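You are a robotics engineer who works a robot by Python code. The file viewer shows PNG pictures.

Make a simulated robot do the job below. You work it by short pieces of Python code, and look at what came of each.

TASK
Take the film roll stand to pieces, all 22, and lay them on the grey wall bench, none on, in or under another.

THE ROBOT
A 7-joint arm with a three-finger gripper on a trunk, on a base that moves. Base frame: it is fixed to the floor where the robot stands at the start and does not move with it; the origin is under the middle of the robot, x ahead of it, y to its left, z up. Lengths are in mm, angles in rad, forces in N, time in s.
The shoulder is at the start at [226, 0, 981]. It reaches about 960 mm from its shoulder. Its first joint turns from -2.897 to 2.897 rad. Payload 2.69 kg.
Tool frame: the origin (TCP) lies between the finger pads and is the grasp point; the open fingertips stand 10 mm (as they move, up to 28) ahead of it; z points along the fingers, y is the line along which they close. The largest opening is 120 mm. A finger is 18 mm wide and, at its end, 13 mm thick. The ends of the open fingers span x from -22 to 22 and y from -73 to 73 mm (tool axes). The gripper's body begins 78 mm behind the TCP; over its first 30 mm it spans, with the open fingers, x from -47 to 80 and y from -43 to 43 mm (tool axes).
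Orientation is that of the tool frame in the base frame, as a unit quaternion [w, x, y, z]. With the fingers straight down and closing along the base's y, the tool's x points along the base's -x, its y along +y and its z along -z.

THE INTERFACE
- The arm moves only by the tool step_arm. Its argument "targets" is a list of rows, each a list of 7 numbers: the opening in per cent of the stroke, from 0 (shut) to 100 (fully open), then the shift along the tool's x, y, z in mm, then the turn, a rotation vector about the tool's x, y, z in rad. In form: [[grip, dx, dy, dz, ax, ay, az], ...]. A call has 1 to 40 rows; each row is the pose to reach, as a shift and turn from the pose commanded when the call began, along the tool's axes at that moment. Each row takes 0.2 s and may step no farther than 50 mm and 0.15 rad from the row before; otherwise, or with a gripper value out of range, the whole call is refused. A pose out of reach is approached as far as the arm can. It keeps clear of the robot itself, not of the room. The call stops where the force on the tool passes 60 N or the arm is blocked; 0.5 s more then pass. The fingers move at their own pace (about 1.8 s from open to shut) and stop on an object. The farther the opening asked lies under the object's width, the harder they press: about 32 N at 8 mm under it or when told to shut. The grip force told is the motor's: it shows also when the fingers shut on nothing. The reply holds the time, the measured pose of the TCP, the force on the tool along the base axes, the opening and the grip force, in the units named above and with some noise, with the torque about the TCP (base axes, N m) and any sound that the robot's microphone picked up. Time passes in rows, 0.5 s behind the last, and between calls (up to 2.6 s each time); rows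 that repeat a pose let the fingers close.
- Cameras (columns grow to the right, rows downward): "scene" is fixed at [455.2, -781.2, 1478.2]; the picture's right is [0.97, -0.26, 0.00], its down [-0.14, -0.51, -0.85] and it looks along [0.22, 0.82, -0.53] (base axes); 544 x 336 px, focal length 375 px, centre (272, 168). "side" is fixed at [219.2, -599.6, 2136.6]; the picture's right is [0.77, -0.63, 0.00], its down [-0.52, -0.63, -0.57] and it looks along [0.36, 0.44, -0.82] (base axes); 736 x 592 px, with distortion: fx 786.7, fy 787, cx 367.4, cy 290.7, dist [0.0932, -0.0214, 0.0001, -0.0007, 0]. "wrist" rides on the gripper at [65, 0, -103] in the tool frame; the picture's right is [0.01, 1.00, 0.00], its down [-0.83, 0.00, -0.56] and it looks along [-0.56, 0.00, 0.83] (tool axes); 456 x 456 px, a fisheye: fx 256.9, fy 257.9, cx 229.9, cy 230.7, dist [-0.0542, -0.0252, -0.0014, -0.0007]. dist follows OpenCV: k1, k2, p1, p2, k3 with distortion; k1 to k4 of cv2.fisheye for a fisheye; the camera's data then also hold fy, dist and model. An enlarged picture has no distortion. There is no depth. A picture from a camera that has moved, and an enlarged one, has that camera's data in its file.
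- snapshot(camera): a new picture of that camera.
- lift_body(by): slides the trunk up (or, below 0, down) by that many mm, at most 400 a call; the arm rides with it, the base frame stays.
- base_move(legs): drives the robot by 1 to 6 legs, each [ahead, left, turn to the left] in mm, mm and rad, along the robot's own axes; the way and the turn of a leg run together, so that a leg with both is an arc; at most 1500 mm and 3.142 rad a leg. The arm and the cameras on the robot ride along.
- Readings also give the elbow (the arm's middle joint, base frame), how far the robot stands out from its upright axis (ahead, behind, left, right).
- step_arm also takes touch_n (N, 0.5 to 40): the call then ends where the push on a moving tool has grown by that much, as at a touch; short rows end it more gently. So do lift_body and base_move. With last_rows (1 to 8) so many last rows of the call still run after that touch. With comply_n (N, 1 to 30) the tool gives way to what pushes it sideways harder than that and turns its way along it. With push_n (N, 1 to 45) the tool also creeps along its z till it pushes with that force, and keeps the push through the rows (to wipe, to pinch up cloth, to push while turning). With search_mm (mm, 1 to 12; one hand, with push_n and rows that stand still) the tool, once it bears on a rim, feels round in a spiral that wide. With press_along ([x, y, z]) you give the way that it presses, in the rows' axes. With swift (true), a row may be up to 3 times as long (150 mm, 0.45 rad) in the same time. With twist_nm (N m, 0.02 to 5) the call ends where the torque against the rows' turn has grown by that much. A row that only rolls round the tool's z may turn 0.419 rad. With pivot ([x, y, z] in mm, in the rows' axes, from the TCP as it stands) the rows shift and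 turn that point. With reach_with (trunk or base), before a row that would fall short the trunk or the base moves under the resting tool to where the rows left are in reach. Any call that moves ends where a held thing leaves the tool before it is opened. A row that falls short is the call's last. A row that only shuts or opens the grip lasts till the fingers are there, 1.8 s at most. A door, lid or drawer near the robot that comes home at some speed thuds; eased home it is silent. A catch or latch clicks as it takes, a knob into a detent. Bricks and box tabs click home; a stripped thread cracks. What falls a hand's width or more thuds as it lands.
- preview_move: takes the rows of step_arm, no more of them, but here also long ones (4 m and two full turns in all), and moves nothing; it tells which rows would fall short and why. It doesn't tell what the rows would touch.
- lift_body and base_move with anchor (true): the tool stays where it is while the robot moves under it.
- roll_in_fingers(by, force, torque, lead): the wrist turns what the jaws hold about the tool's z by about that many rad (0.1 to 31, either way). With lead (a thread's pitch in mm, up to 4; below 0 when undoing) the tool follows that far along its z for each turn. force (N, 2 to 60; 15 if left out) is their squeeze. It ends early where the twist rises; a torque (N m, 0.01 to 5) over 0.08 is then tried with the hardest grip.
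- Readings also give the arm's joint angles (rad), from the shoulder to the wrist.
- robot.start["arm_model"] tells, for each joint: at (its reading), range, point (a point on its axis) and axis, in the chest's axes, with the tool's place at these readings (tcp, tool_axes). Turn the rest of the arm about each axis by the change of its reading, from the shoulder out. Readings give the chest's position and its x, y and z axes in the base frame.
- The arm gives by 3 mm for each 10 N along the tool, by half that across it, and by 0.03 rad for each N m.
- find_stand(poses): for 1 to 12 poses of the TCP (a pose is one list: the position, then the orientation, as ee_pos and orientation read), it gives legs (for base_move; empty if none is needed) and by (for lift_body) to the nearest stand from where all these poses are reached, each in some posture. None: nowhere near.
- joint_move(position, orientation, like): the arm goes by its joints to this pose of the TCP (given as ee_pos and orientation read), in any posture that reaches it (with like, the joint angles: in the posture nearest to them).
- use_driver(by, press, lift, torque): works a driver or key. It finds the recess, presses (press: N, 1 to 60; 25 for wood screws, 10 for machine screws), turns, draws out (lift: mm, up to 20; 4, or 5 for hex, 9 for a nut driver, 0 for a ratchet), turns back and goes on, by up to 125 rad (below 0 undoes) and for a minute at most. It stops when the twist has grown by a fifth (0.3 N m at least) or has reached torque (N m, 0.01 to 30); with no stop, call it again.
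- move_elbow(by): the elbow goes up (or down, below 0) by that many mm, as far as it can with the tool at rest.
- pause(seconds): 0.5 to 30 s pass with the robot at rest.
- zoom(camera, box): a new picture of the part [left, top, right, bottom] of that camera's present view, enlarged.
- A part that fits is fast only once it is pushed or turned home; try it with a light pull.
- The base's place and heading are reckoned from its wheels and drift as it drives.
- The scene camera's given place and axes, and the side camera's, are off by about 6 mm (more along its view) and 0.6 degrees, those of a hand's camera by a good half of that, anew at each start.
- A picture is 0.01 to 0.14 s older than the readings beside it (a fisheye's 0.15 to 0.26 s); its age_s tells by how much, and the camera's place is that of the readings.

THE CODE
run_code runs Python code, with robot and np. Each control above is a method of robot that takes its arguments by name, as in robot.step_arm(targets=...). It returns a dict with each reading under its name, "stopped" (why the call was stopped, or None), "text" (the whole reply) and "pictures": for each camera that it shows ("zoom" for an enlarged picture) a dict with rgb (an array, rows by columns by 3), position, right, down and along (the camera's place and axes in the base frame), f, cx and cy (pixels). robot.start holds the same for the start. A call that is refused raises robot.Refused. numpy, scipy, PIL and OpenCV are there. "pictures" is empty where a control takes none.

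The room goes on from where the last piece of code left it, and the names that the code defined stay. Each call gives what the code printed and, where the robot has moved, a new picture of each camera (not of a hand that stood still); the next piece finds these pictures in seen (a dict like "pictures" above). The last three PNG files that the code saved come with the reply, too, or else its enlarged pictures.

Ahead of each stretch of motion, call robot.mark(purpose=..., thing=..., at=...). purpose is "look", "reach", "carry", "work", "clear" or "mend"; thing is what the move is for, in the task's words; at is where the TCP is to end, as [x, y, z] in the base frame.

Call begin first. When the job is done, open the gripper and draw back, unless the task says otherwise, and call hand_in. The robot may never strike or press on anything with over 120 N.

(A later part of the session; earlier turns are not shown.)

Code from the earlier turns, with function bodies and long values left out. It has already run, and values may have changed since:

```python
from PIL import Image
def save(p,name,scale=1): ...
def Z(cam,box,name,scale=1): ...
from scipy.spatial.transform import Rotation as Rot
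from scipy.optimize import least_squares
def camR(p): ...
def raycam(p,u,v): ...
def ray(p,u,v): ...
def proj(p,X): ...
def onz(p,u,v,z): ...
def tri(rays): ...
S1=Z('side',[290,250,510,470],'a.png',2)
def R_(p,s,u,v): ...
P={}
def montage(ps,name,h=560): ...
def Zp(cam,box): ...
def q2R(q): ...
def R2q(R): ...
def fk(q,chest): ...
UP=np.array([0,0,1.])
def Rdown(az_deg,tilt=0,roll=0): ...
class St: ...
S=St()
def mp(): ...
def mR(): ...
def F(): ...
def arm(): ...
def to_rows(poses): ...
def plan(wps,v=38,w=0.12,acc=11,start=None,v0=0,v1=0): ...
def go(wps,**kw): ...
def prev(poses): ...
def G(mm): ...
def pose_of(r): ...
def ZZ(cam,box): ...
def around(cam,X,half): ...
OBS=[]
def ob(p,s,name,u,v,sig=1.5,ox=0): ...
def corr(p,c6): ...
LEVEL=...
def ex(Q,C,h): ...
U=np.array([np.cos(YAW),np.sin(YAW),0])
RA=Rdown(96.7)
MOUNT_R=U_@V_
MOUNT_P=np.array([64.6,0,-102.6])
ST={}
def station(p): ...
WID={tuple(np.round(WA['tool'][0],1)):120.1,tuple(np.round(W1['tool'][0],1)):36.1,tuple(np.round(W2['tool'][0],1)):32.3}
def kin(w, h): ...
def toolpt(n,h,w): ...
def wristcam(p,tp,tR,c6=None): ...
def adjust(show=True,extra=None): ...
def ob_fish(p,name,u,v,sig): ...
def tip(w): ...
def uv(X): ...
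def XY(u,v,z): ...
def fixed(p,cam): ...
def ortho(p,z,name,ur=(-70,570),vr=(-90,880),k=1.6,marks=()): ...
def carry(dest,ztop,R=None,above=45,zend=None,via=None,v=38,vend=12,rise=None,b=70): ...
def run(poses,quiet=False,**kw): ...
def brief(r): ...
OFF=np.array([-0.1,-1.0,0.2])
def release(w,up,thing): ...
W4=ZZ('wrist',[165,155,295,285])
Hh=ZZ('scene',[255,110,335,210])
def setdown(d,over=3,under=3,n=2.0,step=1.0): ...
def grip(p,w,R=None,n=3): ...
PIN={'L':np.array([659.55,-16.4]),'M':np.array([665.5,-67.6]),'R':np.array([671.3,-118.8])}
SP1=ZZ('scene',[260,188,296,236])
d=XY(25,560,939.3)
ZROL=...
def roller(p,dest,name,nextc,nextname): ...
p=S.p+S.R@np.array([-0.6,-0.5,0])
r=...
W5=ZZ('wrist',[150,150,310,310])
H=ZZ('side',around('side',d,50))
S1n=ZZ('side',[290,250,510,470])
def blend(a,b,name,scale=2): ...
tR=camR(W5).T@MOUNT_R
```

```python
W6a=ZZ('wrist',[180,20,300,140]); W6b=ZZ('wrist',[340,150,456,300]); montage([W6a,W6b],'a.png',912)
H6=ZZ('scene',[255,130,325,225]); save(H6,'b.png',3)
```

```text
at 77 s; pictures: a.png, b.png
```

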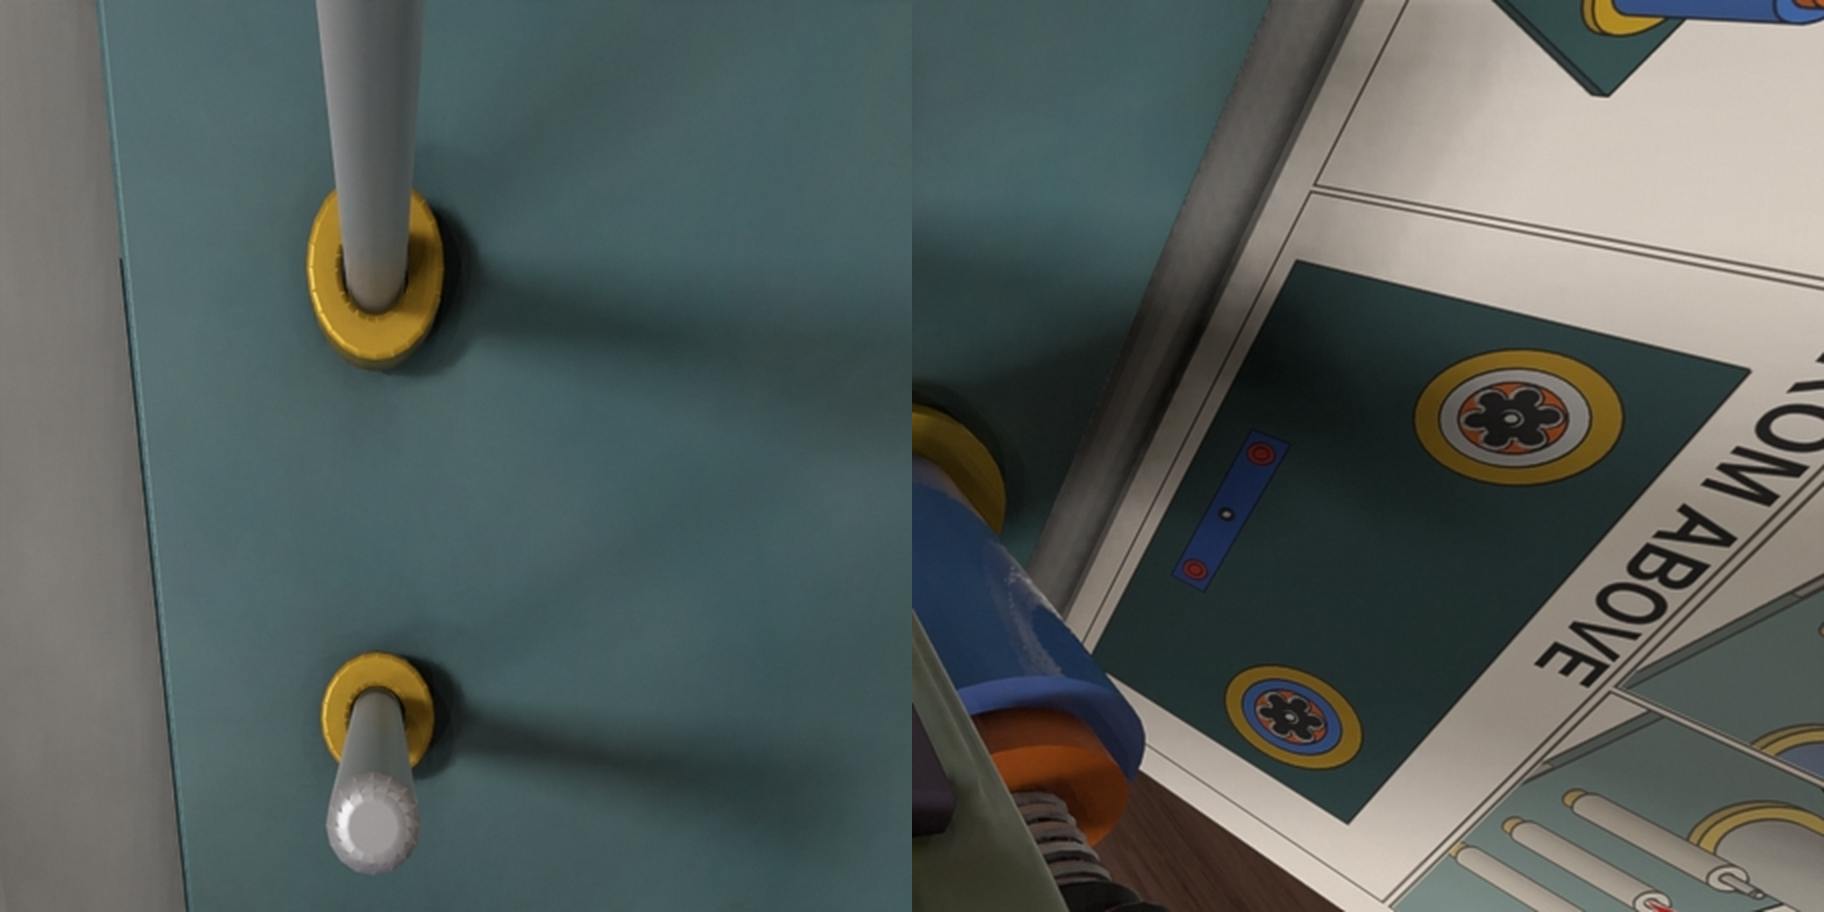

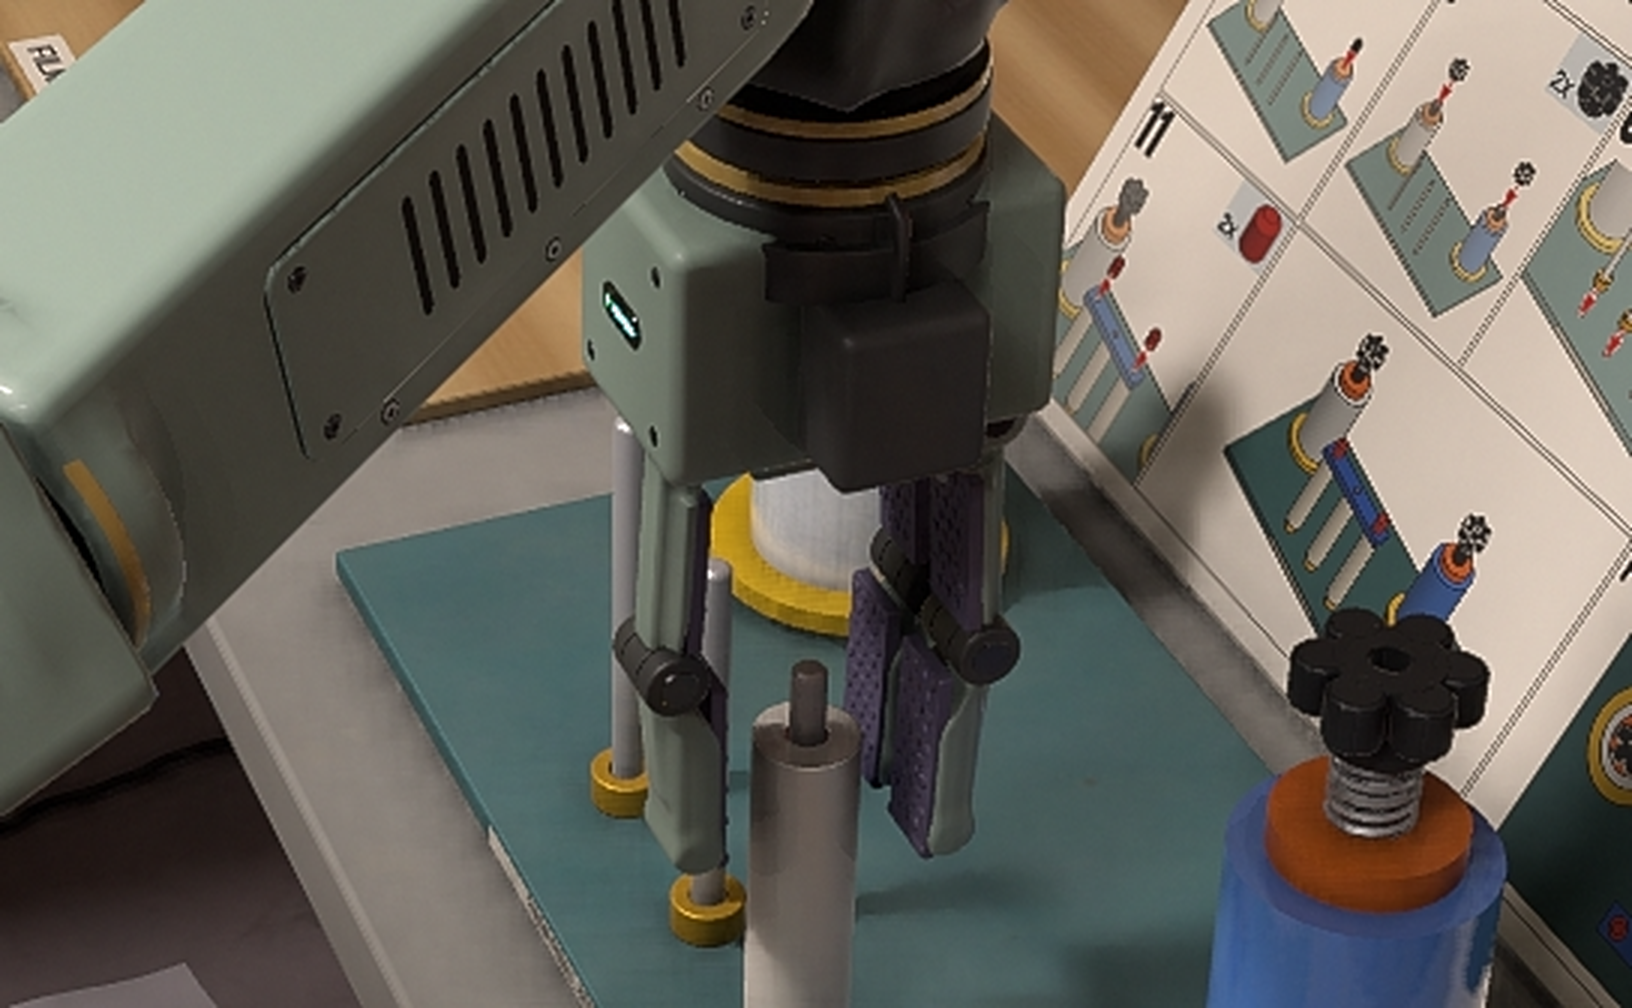

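```python
s=672/456
WID[station(W5)]=38.7; WID[station(W4)]=30.1
ob(W5,s,'plate_nr',201,526); ob(W5,s,'pinR',323,412,2); ob(W5,s,'rolR',324,319,2)
for n,u,v in [('T:t1:9',174,169),('T:t1:-9',185,288),('T:t2:22',462,79),('T:t2:4',454,205),('T:t2:-4',448,253),('T:t2:-22',442,358)]: ob(W5,s,n,u,v,4)
ob(W6a,2,'pinM',373,828); ob(W6a,2,'spM',378,713,2); ob(W6a,2,'spL',376,268,3)
for k,u,v in [('above_bl',1297,260),('above_tl',1750,371),('above_tr',1349,824)]: ob(W6b,2,k,u,v,ox=912)
for k,u,v in [('T:s-b',656,277),('T:s-f',654,436),('T:s+f',591,351),('T:k1-',675,684),('T:k2-',989,654),('pinR',810,667),('knobR',1389,657),('plate_nl',337,552),('pinM',718,566),('spM',708,897),('rolR',807,735)]: ob(H6,3,k,u,v,2.5)
ob(H6,3,'T:t2:-22',924,859,4); ob(H6,3,'T:t1:-9',727,866,4)
ob(SP1,3,'spL',696,303,3); ob(SP1,3,'pinR',1055,103,3); ob(SP1,3,'rolR',1050,237,3)
for k,u,v in [('capR',309,323),('bar_b',214,351),('bar_c',411,352),('plate_nr',175,525)]: ob(W4,s,k,u,v)
for k,u,v in [('T:s-b',622,323),('T:s-f',620,482),('T:s+f',558,403),('T:k1-',662,725),('T:k2-',925,707),('capR',760,812),('knobR',1311,826),('plate_nl',310,729)]: ob(Hh,3,k,u,v,2.5)
P['pinR']=P['capR']-5*UP; P['rolR']=P['capR']-24*UP; P['spM']=P['pinM']-94*UP; P['spL']=P['capL']-109*UP
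LEVEL.append(['spL','spM'])
OBS[:]=[o for o in OBS if not (o[1]=='pinM' and o[0] in ()) ]
def ex(Q):
    out=[]
    for a,b in (('capL','spL'),('pinM','spM'),('capR','pinR')): out+=list((Q[a][:2]-Q[b][:2])/.4)
    return out
adjust(extra=ex)
tp,tR,_=ST[station(W5)]; print('roller top in tool',tR.T@(P['rolR']-tp), np.linalg.norm(P['capL']-P['capR']),np.linalg.norm(P['knobL']-P['knobR']))
```

```text
side [-1.11 -3.21  3.09] [-0.08  0.27  0.23] [3.09 3.36 2.28]
scene [ 1.75  5.27 25.42] [0.55 0.01 0.42] [1.65 1.91 2.25]
wrist [1.36 1.57 2.62] [ 0.   -0.28 -0.29] [0.31 0.28 0.86]
hand [  17.    -41.69 -126.85  -90.91   61.2    30.56   13.08    9.41  -40.56    9.88] [0.12 0.38 1.11 1.08 7.82 3.2  0.21 0.42 0.87 0.71]
tip [(0, np.float64(24.5)), (16, np.float64(26.3)), (24, np.float64(26.8)), (40, np.float64(27.0)), (58, np.float64(26.0)), (80, np.float64(22.8)), (100, np.float64(17.7))]
station (np.float64(648.9), np.float64(-40.1), np.float64(1069.3)) [ 650.48  -39.54 1068.91] [ 1.25  0.28 -0.  ] [0.06 0.   0.04]
station (np.float64(353.4), np.float64(410.6), np.float64(1000.1)) [353.99 410.58 999.58] [-0.31  0.08  0.58] [-0.04  0.02 -0.02]
station (np.float64(658.8), np.float64(-13.7), np.float64(983.7)) [658.4  -15.24 983.96] [-0.97 -0.54  0.54] [-0.09  0.02 -0.  ]
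station (np.float64(672.2), np.float64(-117.1), np.float64(947.0)) [ 671.59 -116.8   946.99] [-0.63  0.27  0.11] [-0.02  0.01 -0.01]
station (np.float64(671.4), np.float64(-117.1), np.float64(980.1)) [ 672.8  -117.84  979.7 ] [-0.4   0.36 -0.06] [-0.03 -0.06  0.02]
above_bl [852.65 -92.81 855.41] [0.98 0.68 1.31]
above_br [ 869.51 -220.85  855.42] [1.01 0.92 1.3 ]
above_tl [886.65 -88.96 913.81] [0.93 0.67 1.12]
above_tr [ 902.39 -216.59  913.83] [0.97 0.87 1.12]
bar_a [647.22  -3.14 951.05] [0.47 0.49 1.05]
bar_b [ 662.68 -133.17  951.08] [0.53 0.57 1.06]
bar_c [ 686.32 -130.4   951.08] [0.54 0.57 1.05]
bar_d [670.7   -0.28 951.06] [0.5  0.49 1.07]
bench_fl [1087.69  653.19  839.79] [4.05 6.74 4.76]
bench_fr [1192.95 -251.87  838.21] [6.52 3.8  7.16]
bench_nr [ 622.01 -319.12  837.1 ] [1.52 1.6  2.29]
board_fl [983.83 621.53 847.86] [1.8  2.21 1.26]
board_nl [540.98 563.04 847.83] [1.21 1.15 1.26]
board_nr [594.88 169.6  847.85] [0.75 0.78 1.24]
capL [660.29 -15.33 967.43] [0.47 0.46 1.03]
capR [ 672.67 -118.09  967.35] [0.5  0.51 1.02]
foot_fr [1055.62 -222.88  843.27] [2.47 1.79 3.  ]
knobL [745.39  67.69 988.87] [0.79 0.68 1.3 ]
knobR [ 774.79 -179.4   988.87] [0.86 1.06 1.29]
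lab_fl [579.78 429.55 847.86] [0.97 0.87 1.26]
lab_fr [595.95 310.75 847.88] [0.85 0.74 1.25]
lab_nl [562.19 427.56 847.87] [0.95 0.81 1.26]
lab_nr [577.94 308.74 847.85] [0.83 0.71 1.25]
pinM [666.75 -66.69 952.51] [0.47 0.46 1.09]
pinR [ 672.8  -117.94  960.72] [0.51 0.51 0.99]
plate_fl [799.17 128.71 848.71] [1.34 1.02 1.2 ]
plate_fr [ 840.38 -225.44  848.71] [1.06 1.   1.2 ]
plate_nl [611.54 106.57 848.71] [0.59 0.71 1.19]
plate_nr [ 653.54 -248.46  848.73] [0.67 0.8  1.18]
rolR [ 672.86 -117.53  942.46] [0.52 0.53 1.01]
sheet_bl [815.46 168.04 846.86] [1.58 1.6  2.49]
sheet_br [ 868.98 -245.24  842.52] [1.64 1.44 2.61]
spL [660.5  -15.11 858.38] [0.53 0.54 1.22]
spM [666.74 -66.17 858.33] [0.53 0.61 1.22]
speck [ 619.31 -203.62  840.59] [0.88 0.78 1.37]
rms 0.647871707622061
  big wrist capR [0.17 2.57]
  big wrist T:k2+ [-1.37  2.39]
  big wrist pinM [-0.18  2.36]
  big scene capL [-0.11  2.07]
  big wrist T:k2+ [ 2.67 -0.16]
roller top in tool [-0.86  1.18  4.52] 103.50180606905569 248.83389573272297
at 77 s; pictures: none, as the robot has not moved
```

```python
p=S.p+S.R@np.array([-1.0,0.7,0])
ok=roller(p,(25,460),'right white roller',None,None)
print(ok)
if ok:
    c=P['knobL']+OFF; c[2]=1040
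    robot.mark(purpose='reach',thing='left star knob',at=[c[0],c[1],1002])
    r=go([dict(p=S.p+UP*105,b=55,v=24,g=G(45)),dict(p=c+UP*8,g=G(58),b=20),dict(p=c-UP*10,v=14)],acc=8)
W7=ZZ('wrist',[150,100,310,260]); H7=ZZ('scene',[265,105,325,175]); montage([W7,H7],'a.png',672)
```

```text
t 78.4 pos [672.1, -119.0, 946.3] cmd [ 672.2 -119.7  948. ] F [0.1, 0.5, -0.3] T [0.0, 0.02, -0.02] w 22.4 gf 15.7 elbow [379.1, -307.8, 1090.3] | stopped: 
    ['mean force: [-0.07, -0.04, 0.07]']
t 83.7 pos [624.3, 213.1, 937.0] cmd [624.5 212.  939.1] F [-0.8, -0.9, 0.0] T [0.01, -0.03, 0.0] w 22.4 gf 14.8 elbow [528.9, -133.0, 1132.8] | stopped: 
t 85.0 pos [624.1, 212.7, 936.3] cmd [624.5 212.  936.3] F [0.7, 0.0, 0.1] T [0.03, 0.0, 0.02] w 22.4 gf 15.3 elbow [530.4, -131.7, 1131.4] | stopped: stopped in row 4: the force on the tool changed by as much as was asked; the commanded pos
t 85.7 pos [624.1, 212.7, 936.3] cmd [624.5 212.  936.6] F [0.4, -0.3, 0.4] T [0.02, 0.01, 0.0] w 38.5 gf 0.2 elbow [530.4, -131.7, 1131.4] | stopped: 
True
t 89.1 pos [744.7, 67.7, 1028.7] cmd [ 745.3   66.7 1030. ] F [0.2, 0.1, -0.4] T [0.0, -0.02, -0.03] w 57.6 gf 0.1 elbow [509.1, -171.1, 1136.9] | stopped:
at 89 s; pictures: scene, wrist, side, a.png
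```

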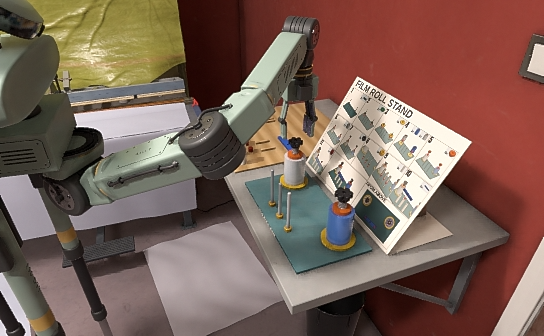

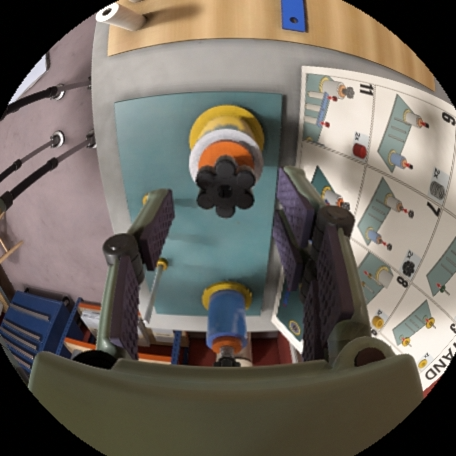

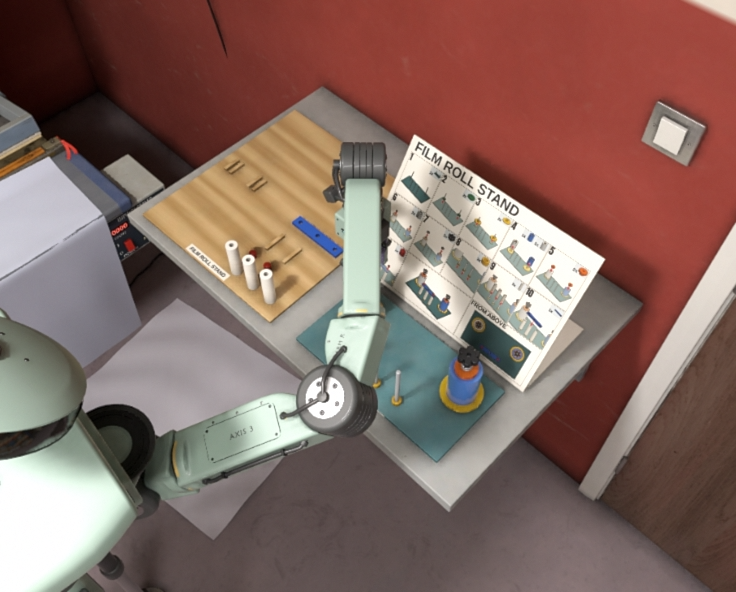

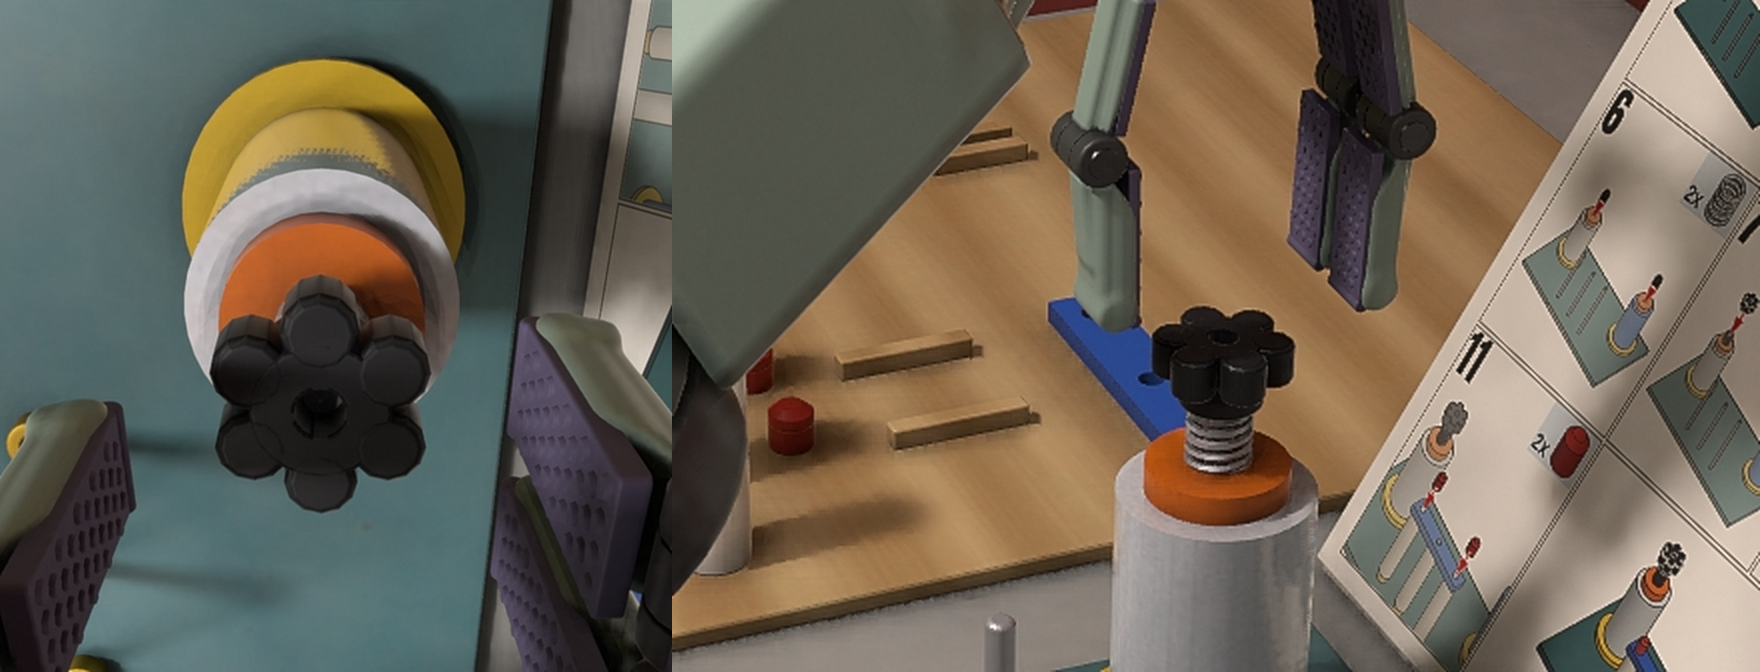

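```python
s=672/456; WID[station(W7)]=57.8
W7b=ZZ('wrist',[100,40,330,270]); save(W7b,'b.png',2)
H7b=ZZ('scene',[274,132,316,196]); save(H7b,'c.png',3)
ob(W7,s,'knobL',320,414,2); ob(H7,2,'knobL',1225,337,2,ox=672)
for n,u,v in [('T:t1:9',121,402),('T:t1:-9',134,510),('T:t2:22',520,317),('T:t2:4',508,437),('T:t2:-4',504,479)]: ob(W7,s,n,u,v,4)
for k,u,v in [('T:k1-',1103,161),('T:k2-',1413,133),('sheet_bl',1318,555)]: ob(H7,2,k,u,v,2,ox=672)
ob(H7,2,'T:t2:-22',1360,312,4,ox=672); ob(H7,2,'T:t1:-9',1141,327,4,ox=672); ob(H7,2,'T:t2:22',1287,243,4,ox=672)
adjust(show=False,extra=ex)
tp,tR,_=ST[station(W7)]; print(tp,S.p,'knob in tool',tR.T@(P['knobL']-tp),P['knobL'],P['knobR'])
```

```text
[ 745.67   67.62 1028.26] [ 745.29   66.69 1030.  ] knob in tool [ 0.49  0.32 39.93] [745.82  68.15 988.33] [ 775.16 -178.62  988.36]
at 89 s; pictures: b.png, c.png
```

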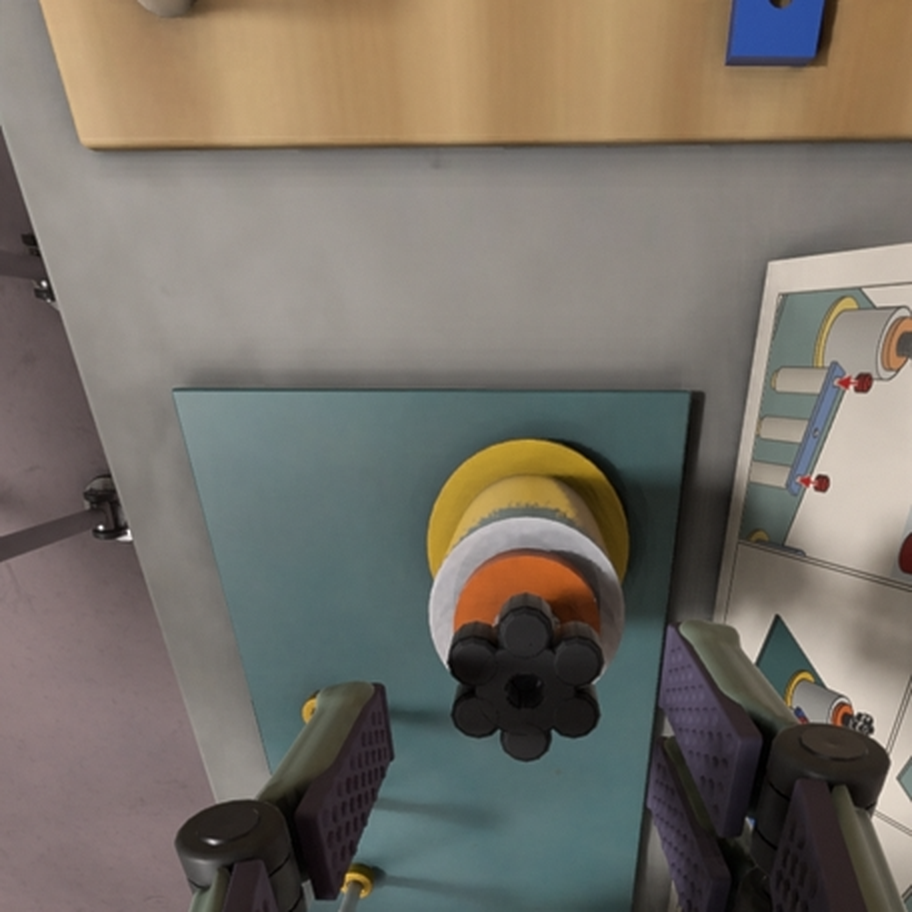

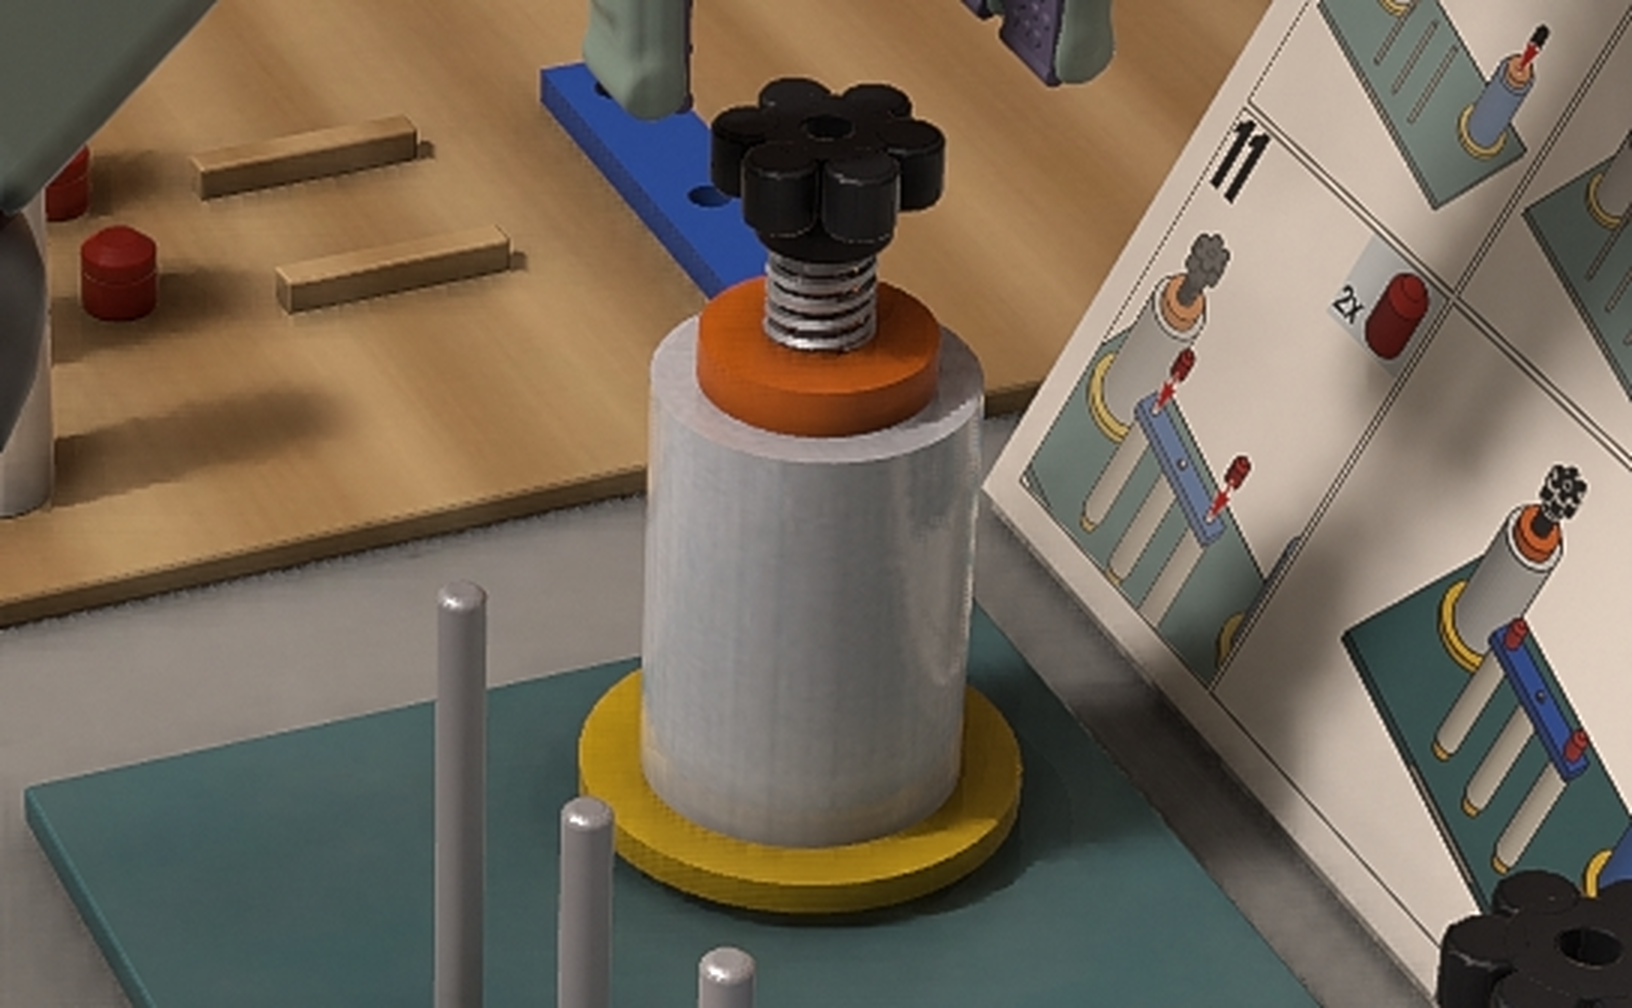

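```python
for k,u,v in [('plate_nl',174,390),('plate_fl',690,392),('board_nr',82,145),('sheet_bl',768,262)]: ob(W7b,2,k,u,v)
ob(H7b,3,'knobL',828,127,2); ob(H7b,3,'plate_nl',26,790,2.5); ob(H7b,3,'pinR',728,963,3); ob(H7b,3,'pinM',587,811,3); ob(H7b,3,'pinL',462,595,3); P['pinL']=P['capL']-6.5*UP; LEVEL.append(['pinL','pinR'])
def ex(Q):
    out=[]
    for a,b in (('capL','spL'),('pinM','spM'),('capR','pinR'),('capL','pinL')): out+=list((Q[a][:2]-Q[b][:2])/.4)
    return out
adjust(show=False,extra=ex)
tp,tR,_=ST[station(W7)]; print(tp,S.p,'knob in tool',tR.T@(P['knobL']-tp))
for k in ('knobL','knobR','pinL','pinM','pinR','spL','plate_nl','plate_nr','board_nr'): print(k,P[k])
def ring(p,s,axis,ul,ur,vnear,z0):
    q=fixed(p,p['cam']); a=np.linspace(0,2*np.pi,360)
    def f(x):
        px=proj(q,np.c_[axis[0]+x[0]*np.cos(a),axis[1]+x[0]*np.sin(a),np.full(360,x[1])])*s
        return [np.ptp(px[:,0])-(ur-ul),px[:,1].max()-vnear]
    return least_squares(f,[20,z0]).x
ax=P['knobL']
for n,a in {'platter top':(579,1022,886),'platter bottom':(581,1019,914),'roll bottom':(641,962,847),'roll top':(651,984,463),'cone bottom':(697,938,437),'cone top':(698,940,394),'spring bottom':(764,876,352),'hub bottom':(757,892,262)}.items(): print(n,ring(H7b,3,ax,*a,900))
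```

```text
[ 745.64   67.57 1028.29] [ 745.29   66.69 1030.  ] knob in tool [ 0.56  0.24 39.9 ]
knobL [745.72  68.15 988.39]
knobR [ 775.16 -178.64  988.41]
pinL [660.33 -15.28 960.6 ]
pinM [666.74 -66.43 952.73]
pinR [ 672.84 -117.79  960.64]
spL [660.5  -14.93 858.54]
plate_nl [611.46 106.75 849.03]
plate_nr [ 653.64 -248.11  849.03]
board_nr [594.76 169.78 848.13]
platter top [ 39.79 860.12]
platter bottom [ 39.47 853.87]
roll bottom [ 28.83 860.67]
roll top [ 28.7 939.8]
cone bottom [ 20.77 940.1 ]
cone top [ 20.77 948.59]
spring bottom [  9.6  950.24]
hub bottom [ 11.46 968.91]
at 89 s; pictures: none, as the robot has not moved
```

```python
p=S.p+S.R@np.array([0.5,0.25,26])
r=go([dict(p=p,g=G(50),v=12)],acc=6)
KB0=ZZ('scene',[280,125,312,165]); KW0=ZZ('wrist',[150,130,310,290]); print(mp())
robot.mark(purpose='work',thing='left star knob: unscrew it',at=(p+UP*2).tolist())
r=robot.roll_in_fingers(by=-6.28,force=20,lead=-1.5); S.r=r; print(r['text'])
KB1=ZZ('scene',[280,125,312,165]); KW1=ZZ('wrist',[150,130,310,290]); montage([KB0,KB1],'a.png',560); montage([KW0,KW1],'b.png',560)
```

```text
t 90.8 pos [745.6, 67.9, 1003.6] cmd [ 745.5   67.2 1004. ] F [0.2, -0.2, 0.2] T [-0.01, -0.02, 0.04] w 49.8 gf 0.1 elbow [509.2, -177.8, 1121.3] | stopped: 
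[ 745.6   67.9 1003.6]
clock: 123.2
ee_pos: [745.1, 68.5, 1004.1]
orientation: [0.002, 0.664, 0.748, 0.0]
wrist_force: [-0.4, -0.5, -1.0]
mean force: [0.0, -0.17, -0.03]
torque: [-0.03, 0.0, -0.03]
gripper_width: 54.1
gripper_force: 0.1
joint angles: [0.672, 1.976, -1.33, 1.461, -1.183, 1.836, -0.799]
elbow: [502.9, -177.0, 1130.3]
trunk travel left (down, up): [-560.0, 53.0]
robot x, y, heading: [0.1, -1.0, -0.0]
stands out: [797.0, 306.0, 306.0, 306.0]
chest position: [125.3, -0.2, 982.6]
chest axes: [[1.0, 0.0, 0.0], [0.0, 1.0, 0.0], [0.0, 0.0, 1.0]]
fingers rolled: -6.283
strokes: 4
at 123 s; pictures: scene, wrist, side, a.png, b.png
```

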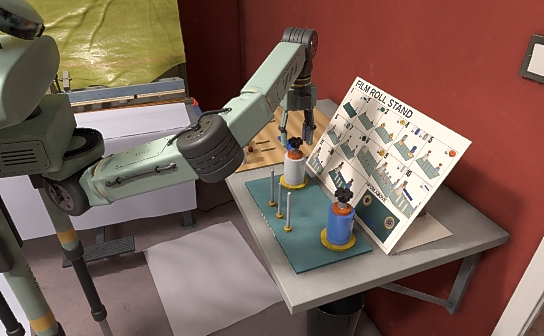

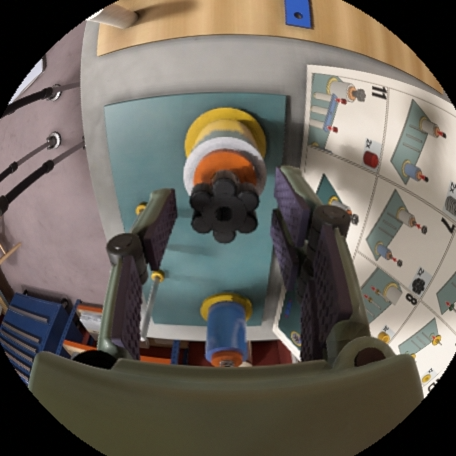

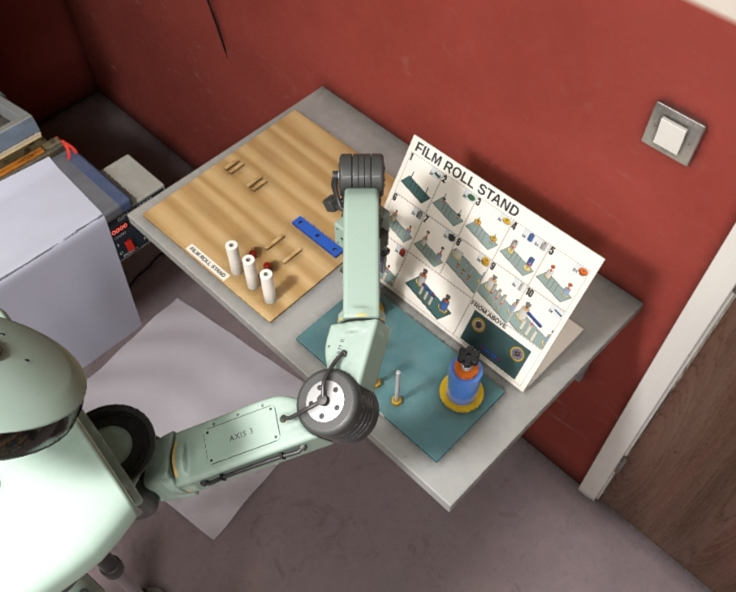

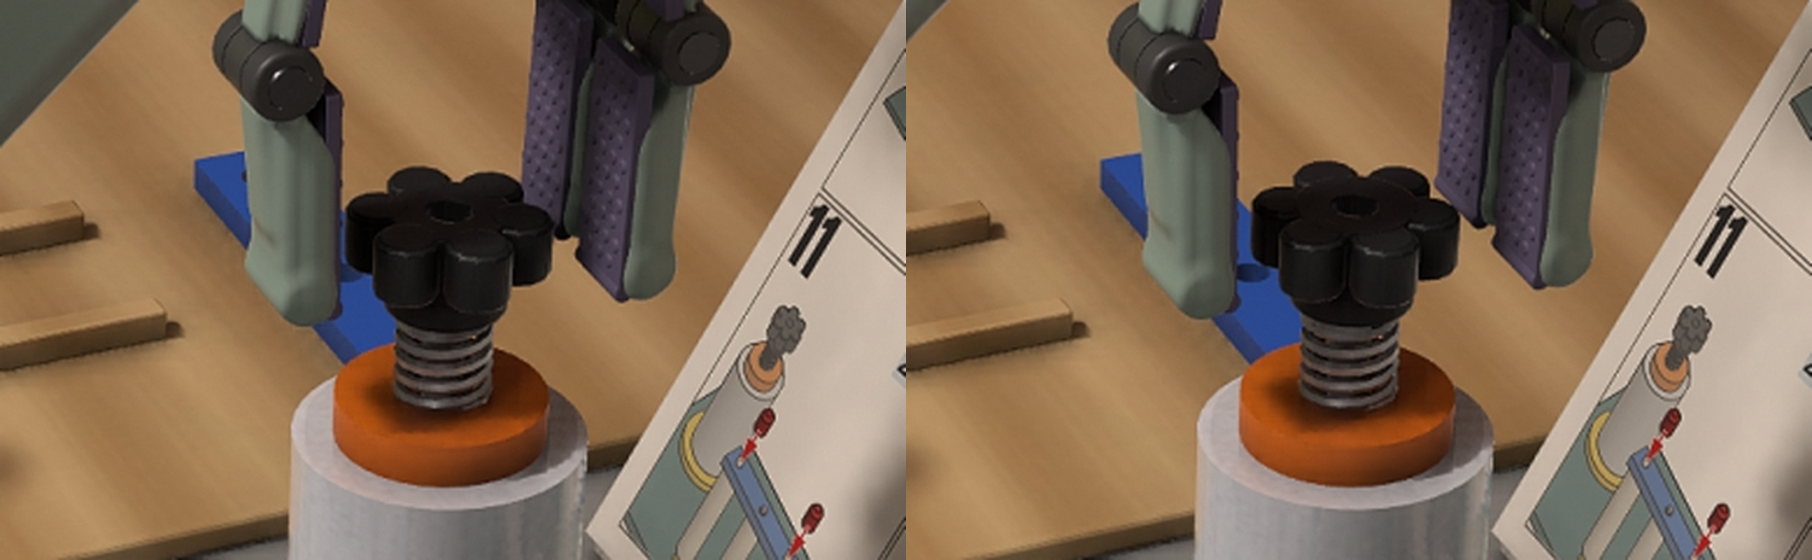

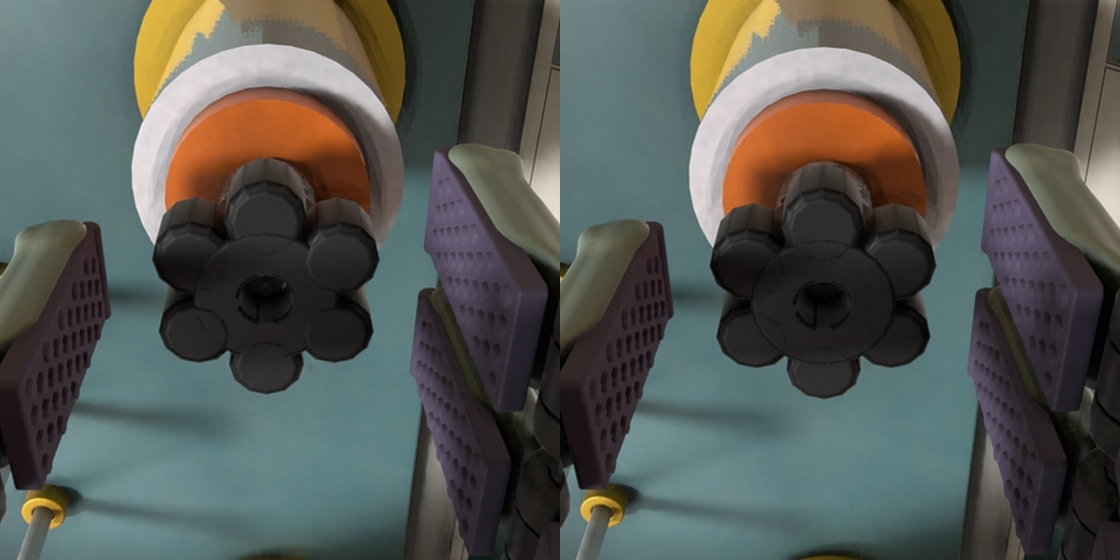

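```python
S.p=np.array([745.5,67.2,1005.3]); S.R=RA; S.g=G(54)
def ease(total,mx=0.41):
    n=int(np.ceil(abs(total)/mx))+1
    wts=np.ones(n); wts[0]=wts[-1]=0.5; c=np.cumsum(wts)/wts.sum(); return c
def raw(rows,**kw):
    r=robot.step_arm(targets=[[float(v) for v in row] for row in rows],**kw); S.r=r
    if not r['stopped']:
        l=rows[-1]; S.p=S.p+S.R@np.array(l[1:4]); S.R=S.R@Rot.from_rotvec(l[4:7]).as_matrix(); S.g=l[0]
    S.log.append({k:v for k,v in r.items() if k!='pictures'}); S.log[-1]['cmd']=S.p.copy()
    brief(r); return r
PITCH=1.3; PULL=1.2
def stroke(back,turn,pulled,wopen=52,wshut=34.5):
    """open, go back by `back`, grip, undo by `turn` while following the thread with a light pull"""
    rows=[]; z0=PULL if pulled else 0
    if back:
        if pulled: rows.append([G(wopen),0,0,z0,0,0,0]); rows.append([G(wopen),0,0,z0,0,0,0])
        rows+=[[G(wopen),0,0,z0,0,0,back*c] for c in ease(back)]
    rows+=[[G(wshut),0,0,z0,0,0,back]]*2
    rise=PITCH*turn/(2*np.pi)+PULL
    rows+=[[G(wshut),0,0,z0-rise*c,0,0,back-turn*c] for c in ease(turn)]
    return raw(rows)
robot.mark(purpose='work',thing='left star knob: unscrew it',at=(S.p+UP*12).tolist())
r=stroke(np.pi,np.radians(300),False); arm(); print(r['text'])
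KB1=ZZ('scene',[280,125,312,165]); KW1=ZZ('wrist',[150,130,310,290]); montage([KB1,KW1],'a.png',560)
```

```text
t 129.4 pos [745.5, 68.7, 1005.8] cmd [ 745.5   67.2 1007.6] F [-0.3, -1.5, -3.4] T [-0.02, 0.06, 0.0] w 36.4 gf 5.4 elbow [516.1, -180.0, 1109.1] | stopped: 
q [0.648, 1.902, -1.25, 1.457, -1.262, 1.915, -2.868] elbow [516.1, -180.0, 1109.1] chest [126.2, -0.4, 983.3] dR [ 0.18  0.18 -0.02]
clock: 129.4
ee_pos: [745.5, 68.7, 1005.8]
orientation: [-0.001, -0.315, 0.949, -0.002]
wrist_force: [-0.3, -1.5, -3.4]
torque: [-0.02, 0.06, 0.0]
gripper_width: 36.4
gripper_force: 5.4
joint angles: [0.648, 1.902, -1.25, 1.457, -1.262, 1.915, -2.868]
elbow: [516.1, -180.0, 1109.1]
joints allow a turn about the tool's z of: [5.934, -0.175]
trunk travel left (down, up): [-560.0, 53.0]
robot x, y, heading: [0.1, -1.0, -0.0]
stands out: [797.0, 306.0, 306.0, 306.0]
chest position: [126.2, -0.4, 983.3]
chest axes: [[1.0, 0.0001, -0.0002], [-0.0001, 1.0, 0.0001], [0.0002, -0.0001, 1.0]]
at 129 s; pictures: scene, wrist, side, a.png
```

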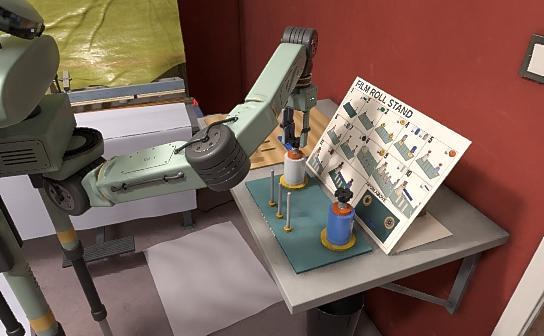

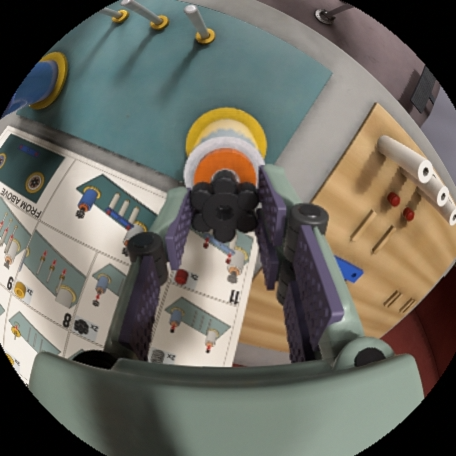

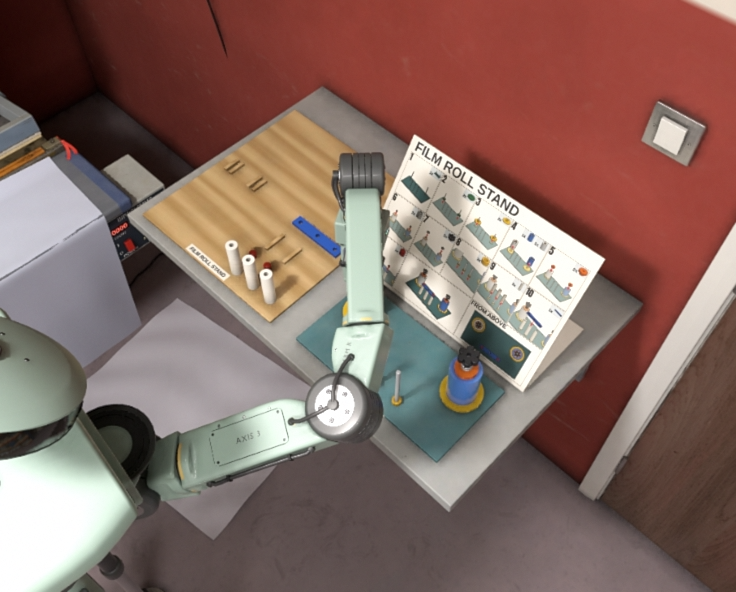

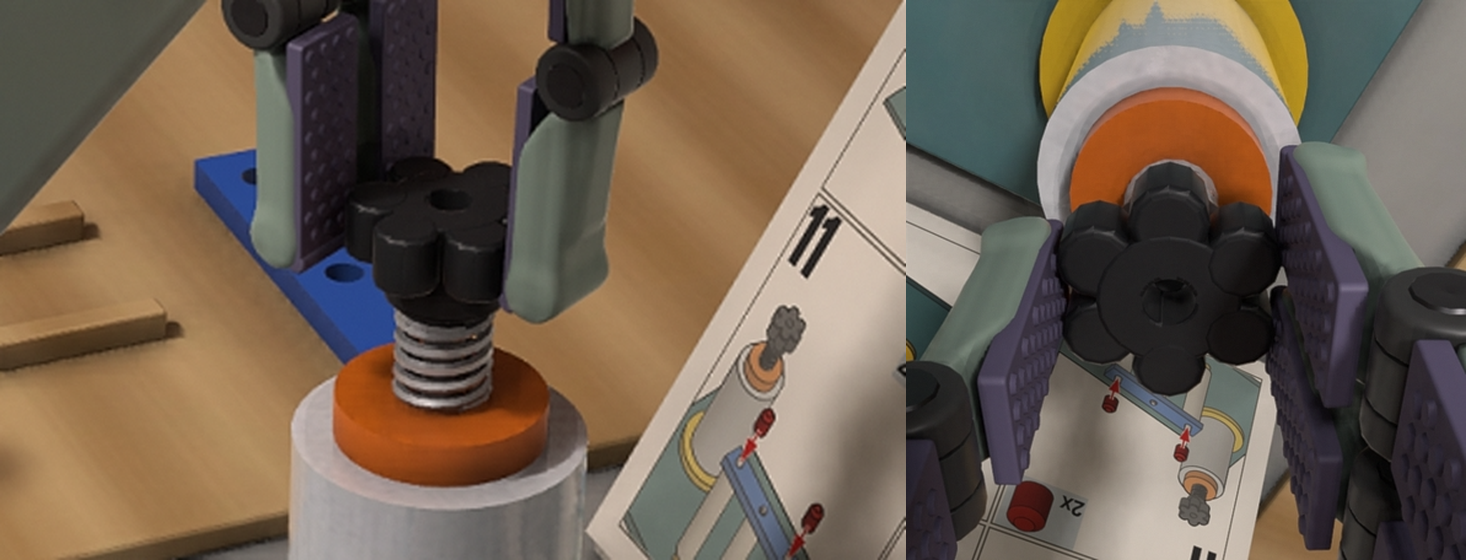

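```python
pics=[]
for i in range(5):
    r=stroke(np.radians(300),np.radians(300),True,wopen=48,wshut=30.5)
    pics.append(ZZ('scene',[283,125,308,160]))
    if r['stopped'] or F()[2]>-1.8 or np.linalg.norm(F()[:2])>8 or not 34<r['gripper_width']<41: break
def crop(p): return dict(rgb=p['rgb'][:,140:420])
montage([crop(p) for p in pics],'a.png',448)
KW1=ZZ('wrist',[150,130,310,290]); KB1=ZZ('scene',[280,125,312,165]); montage([KB1,KW1],'b.png',560)
```

```text
t 137.0 pos [746.2, 69.5, 1006.1] cmd [ 745.5   67.2 1008.7] F [2.8, 0.3, -2.9] T [0.01, -0.04, -0.04] w 36.4 gf 18.3 elbow [515.8, -175.2, 1107.5] | stopped: 
t 144.6 pos [747.1, 68.5, 1006.5] cmd [ 745.5   67.2 1009.8] F [3.0, -0.1, -1.7] T [0.15, -0.02, -0.02] w 36.4 gf 18.8 elbow [518.2, -177.4, 1102.4] | stopped:
at 145 s; pictures: scene, wrist, side, a.png, b.png
```

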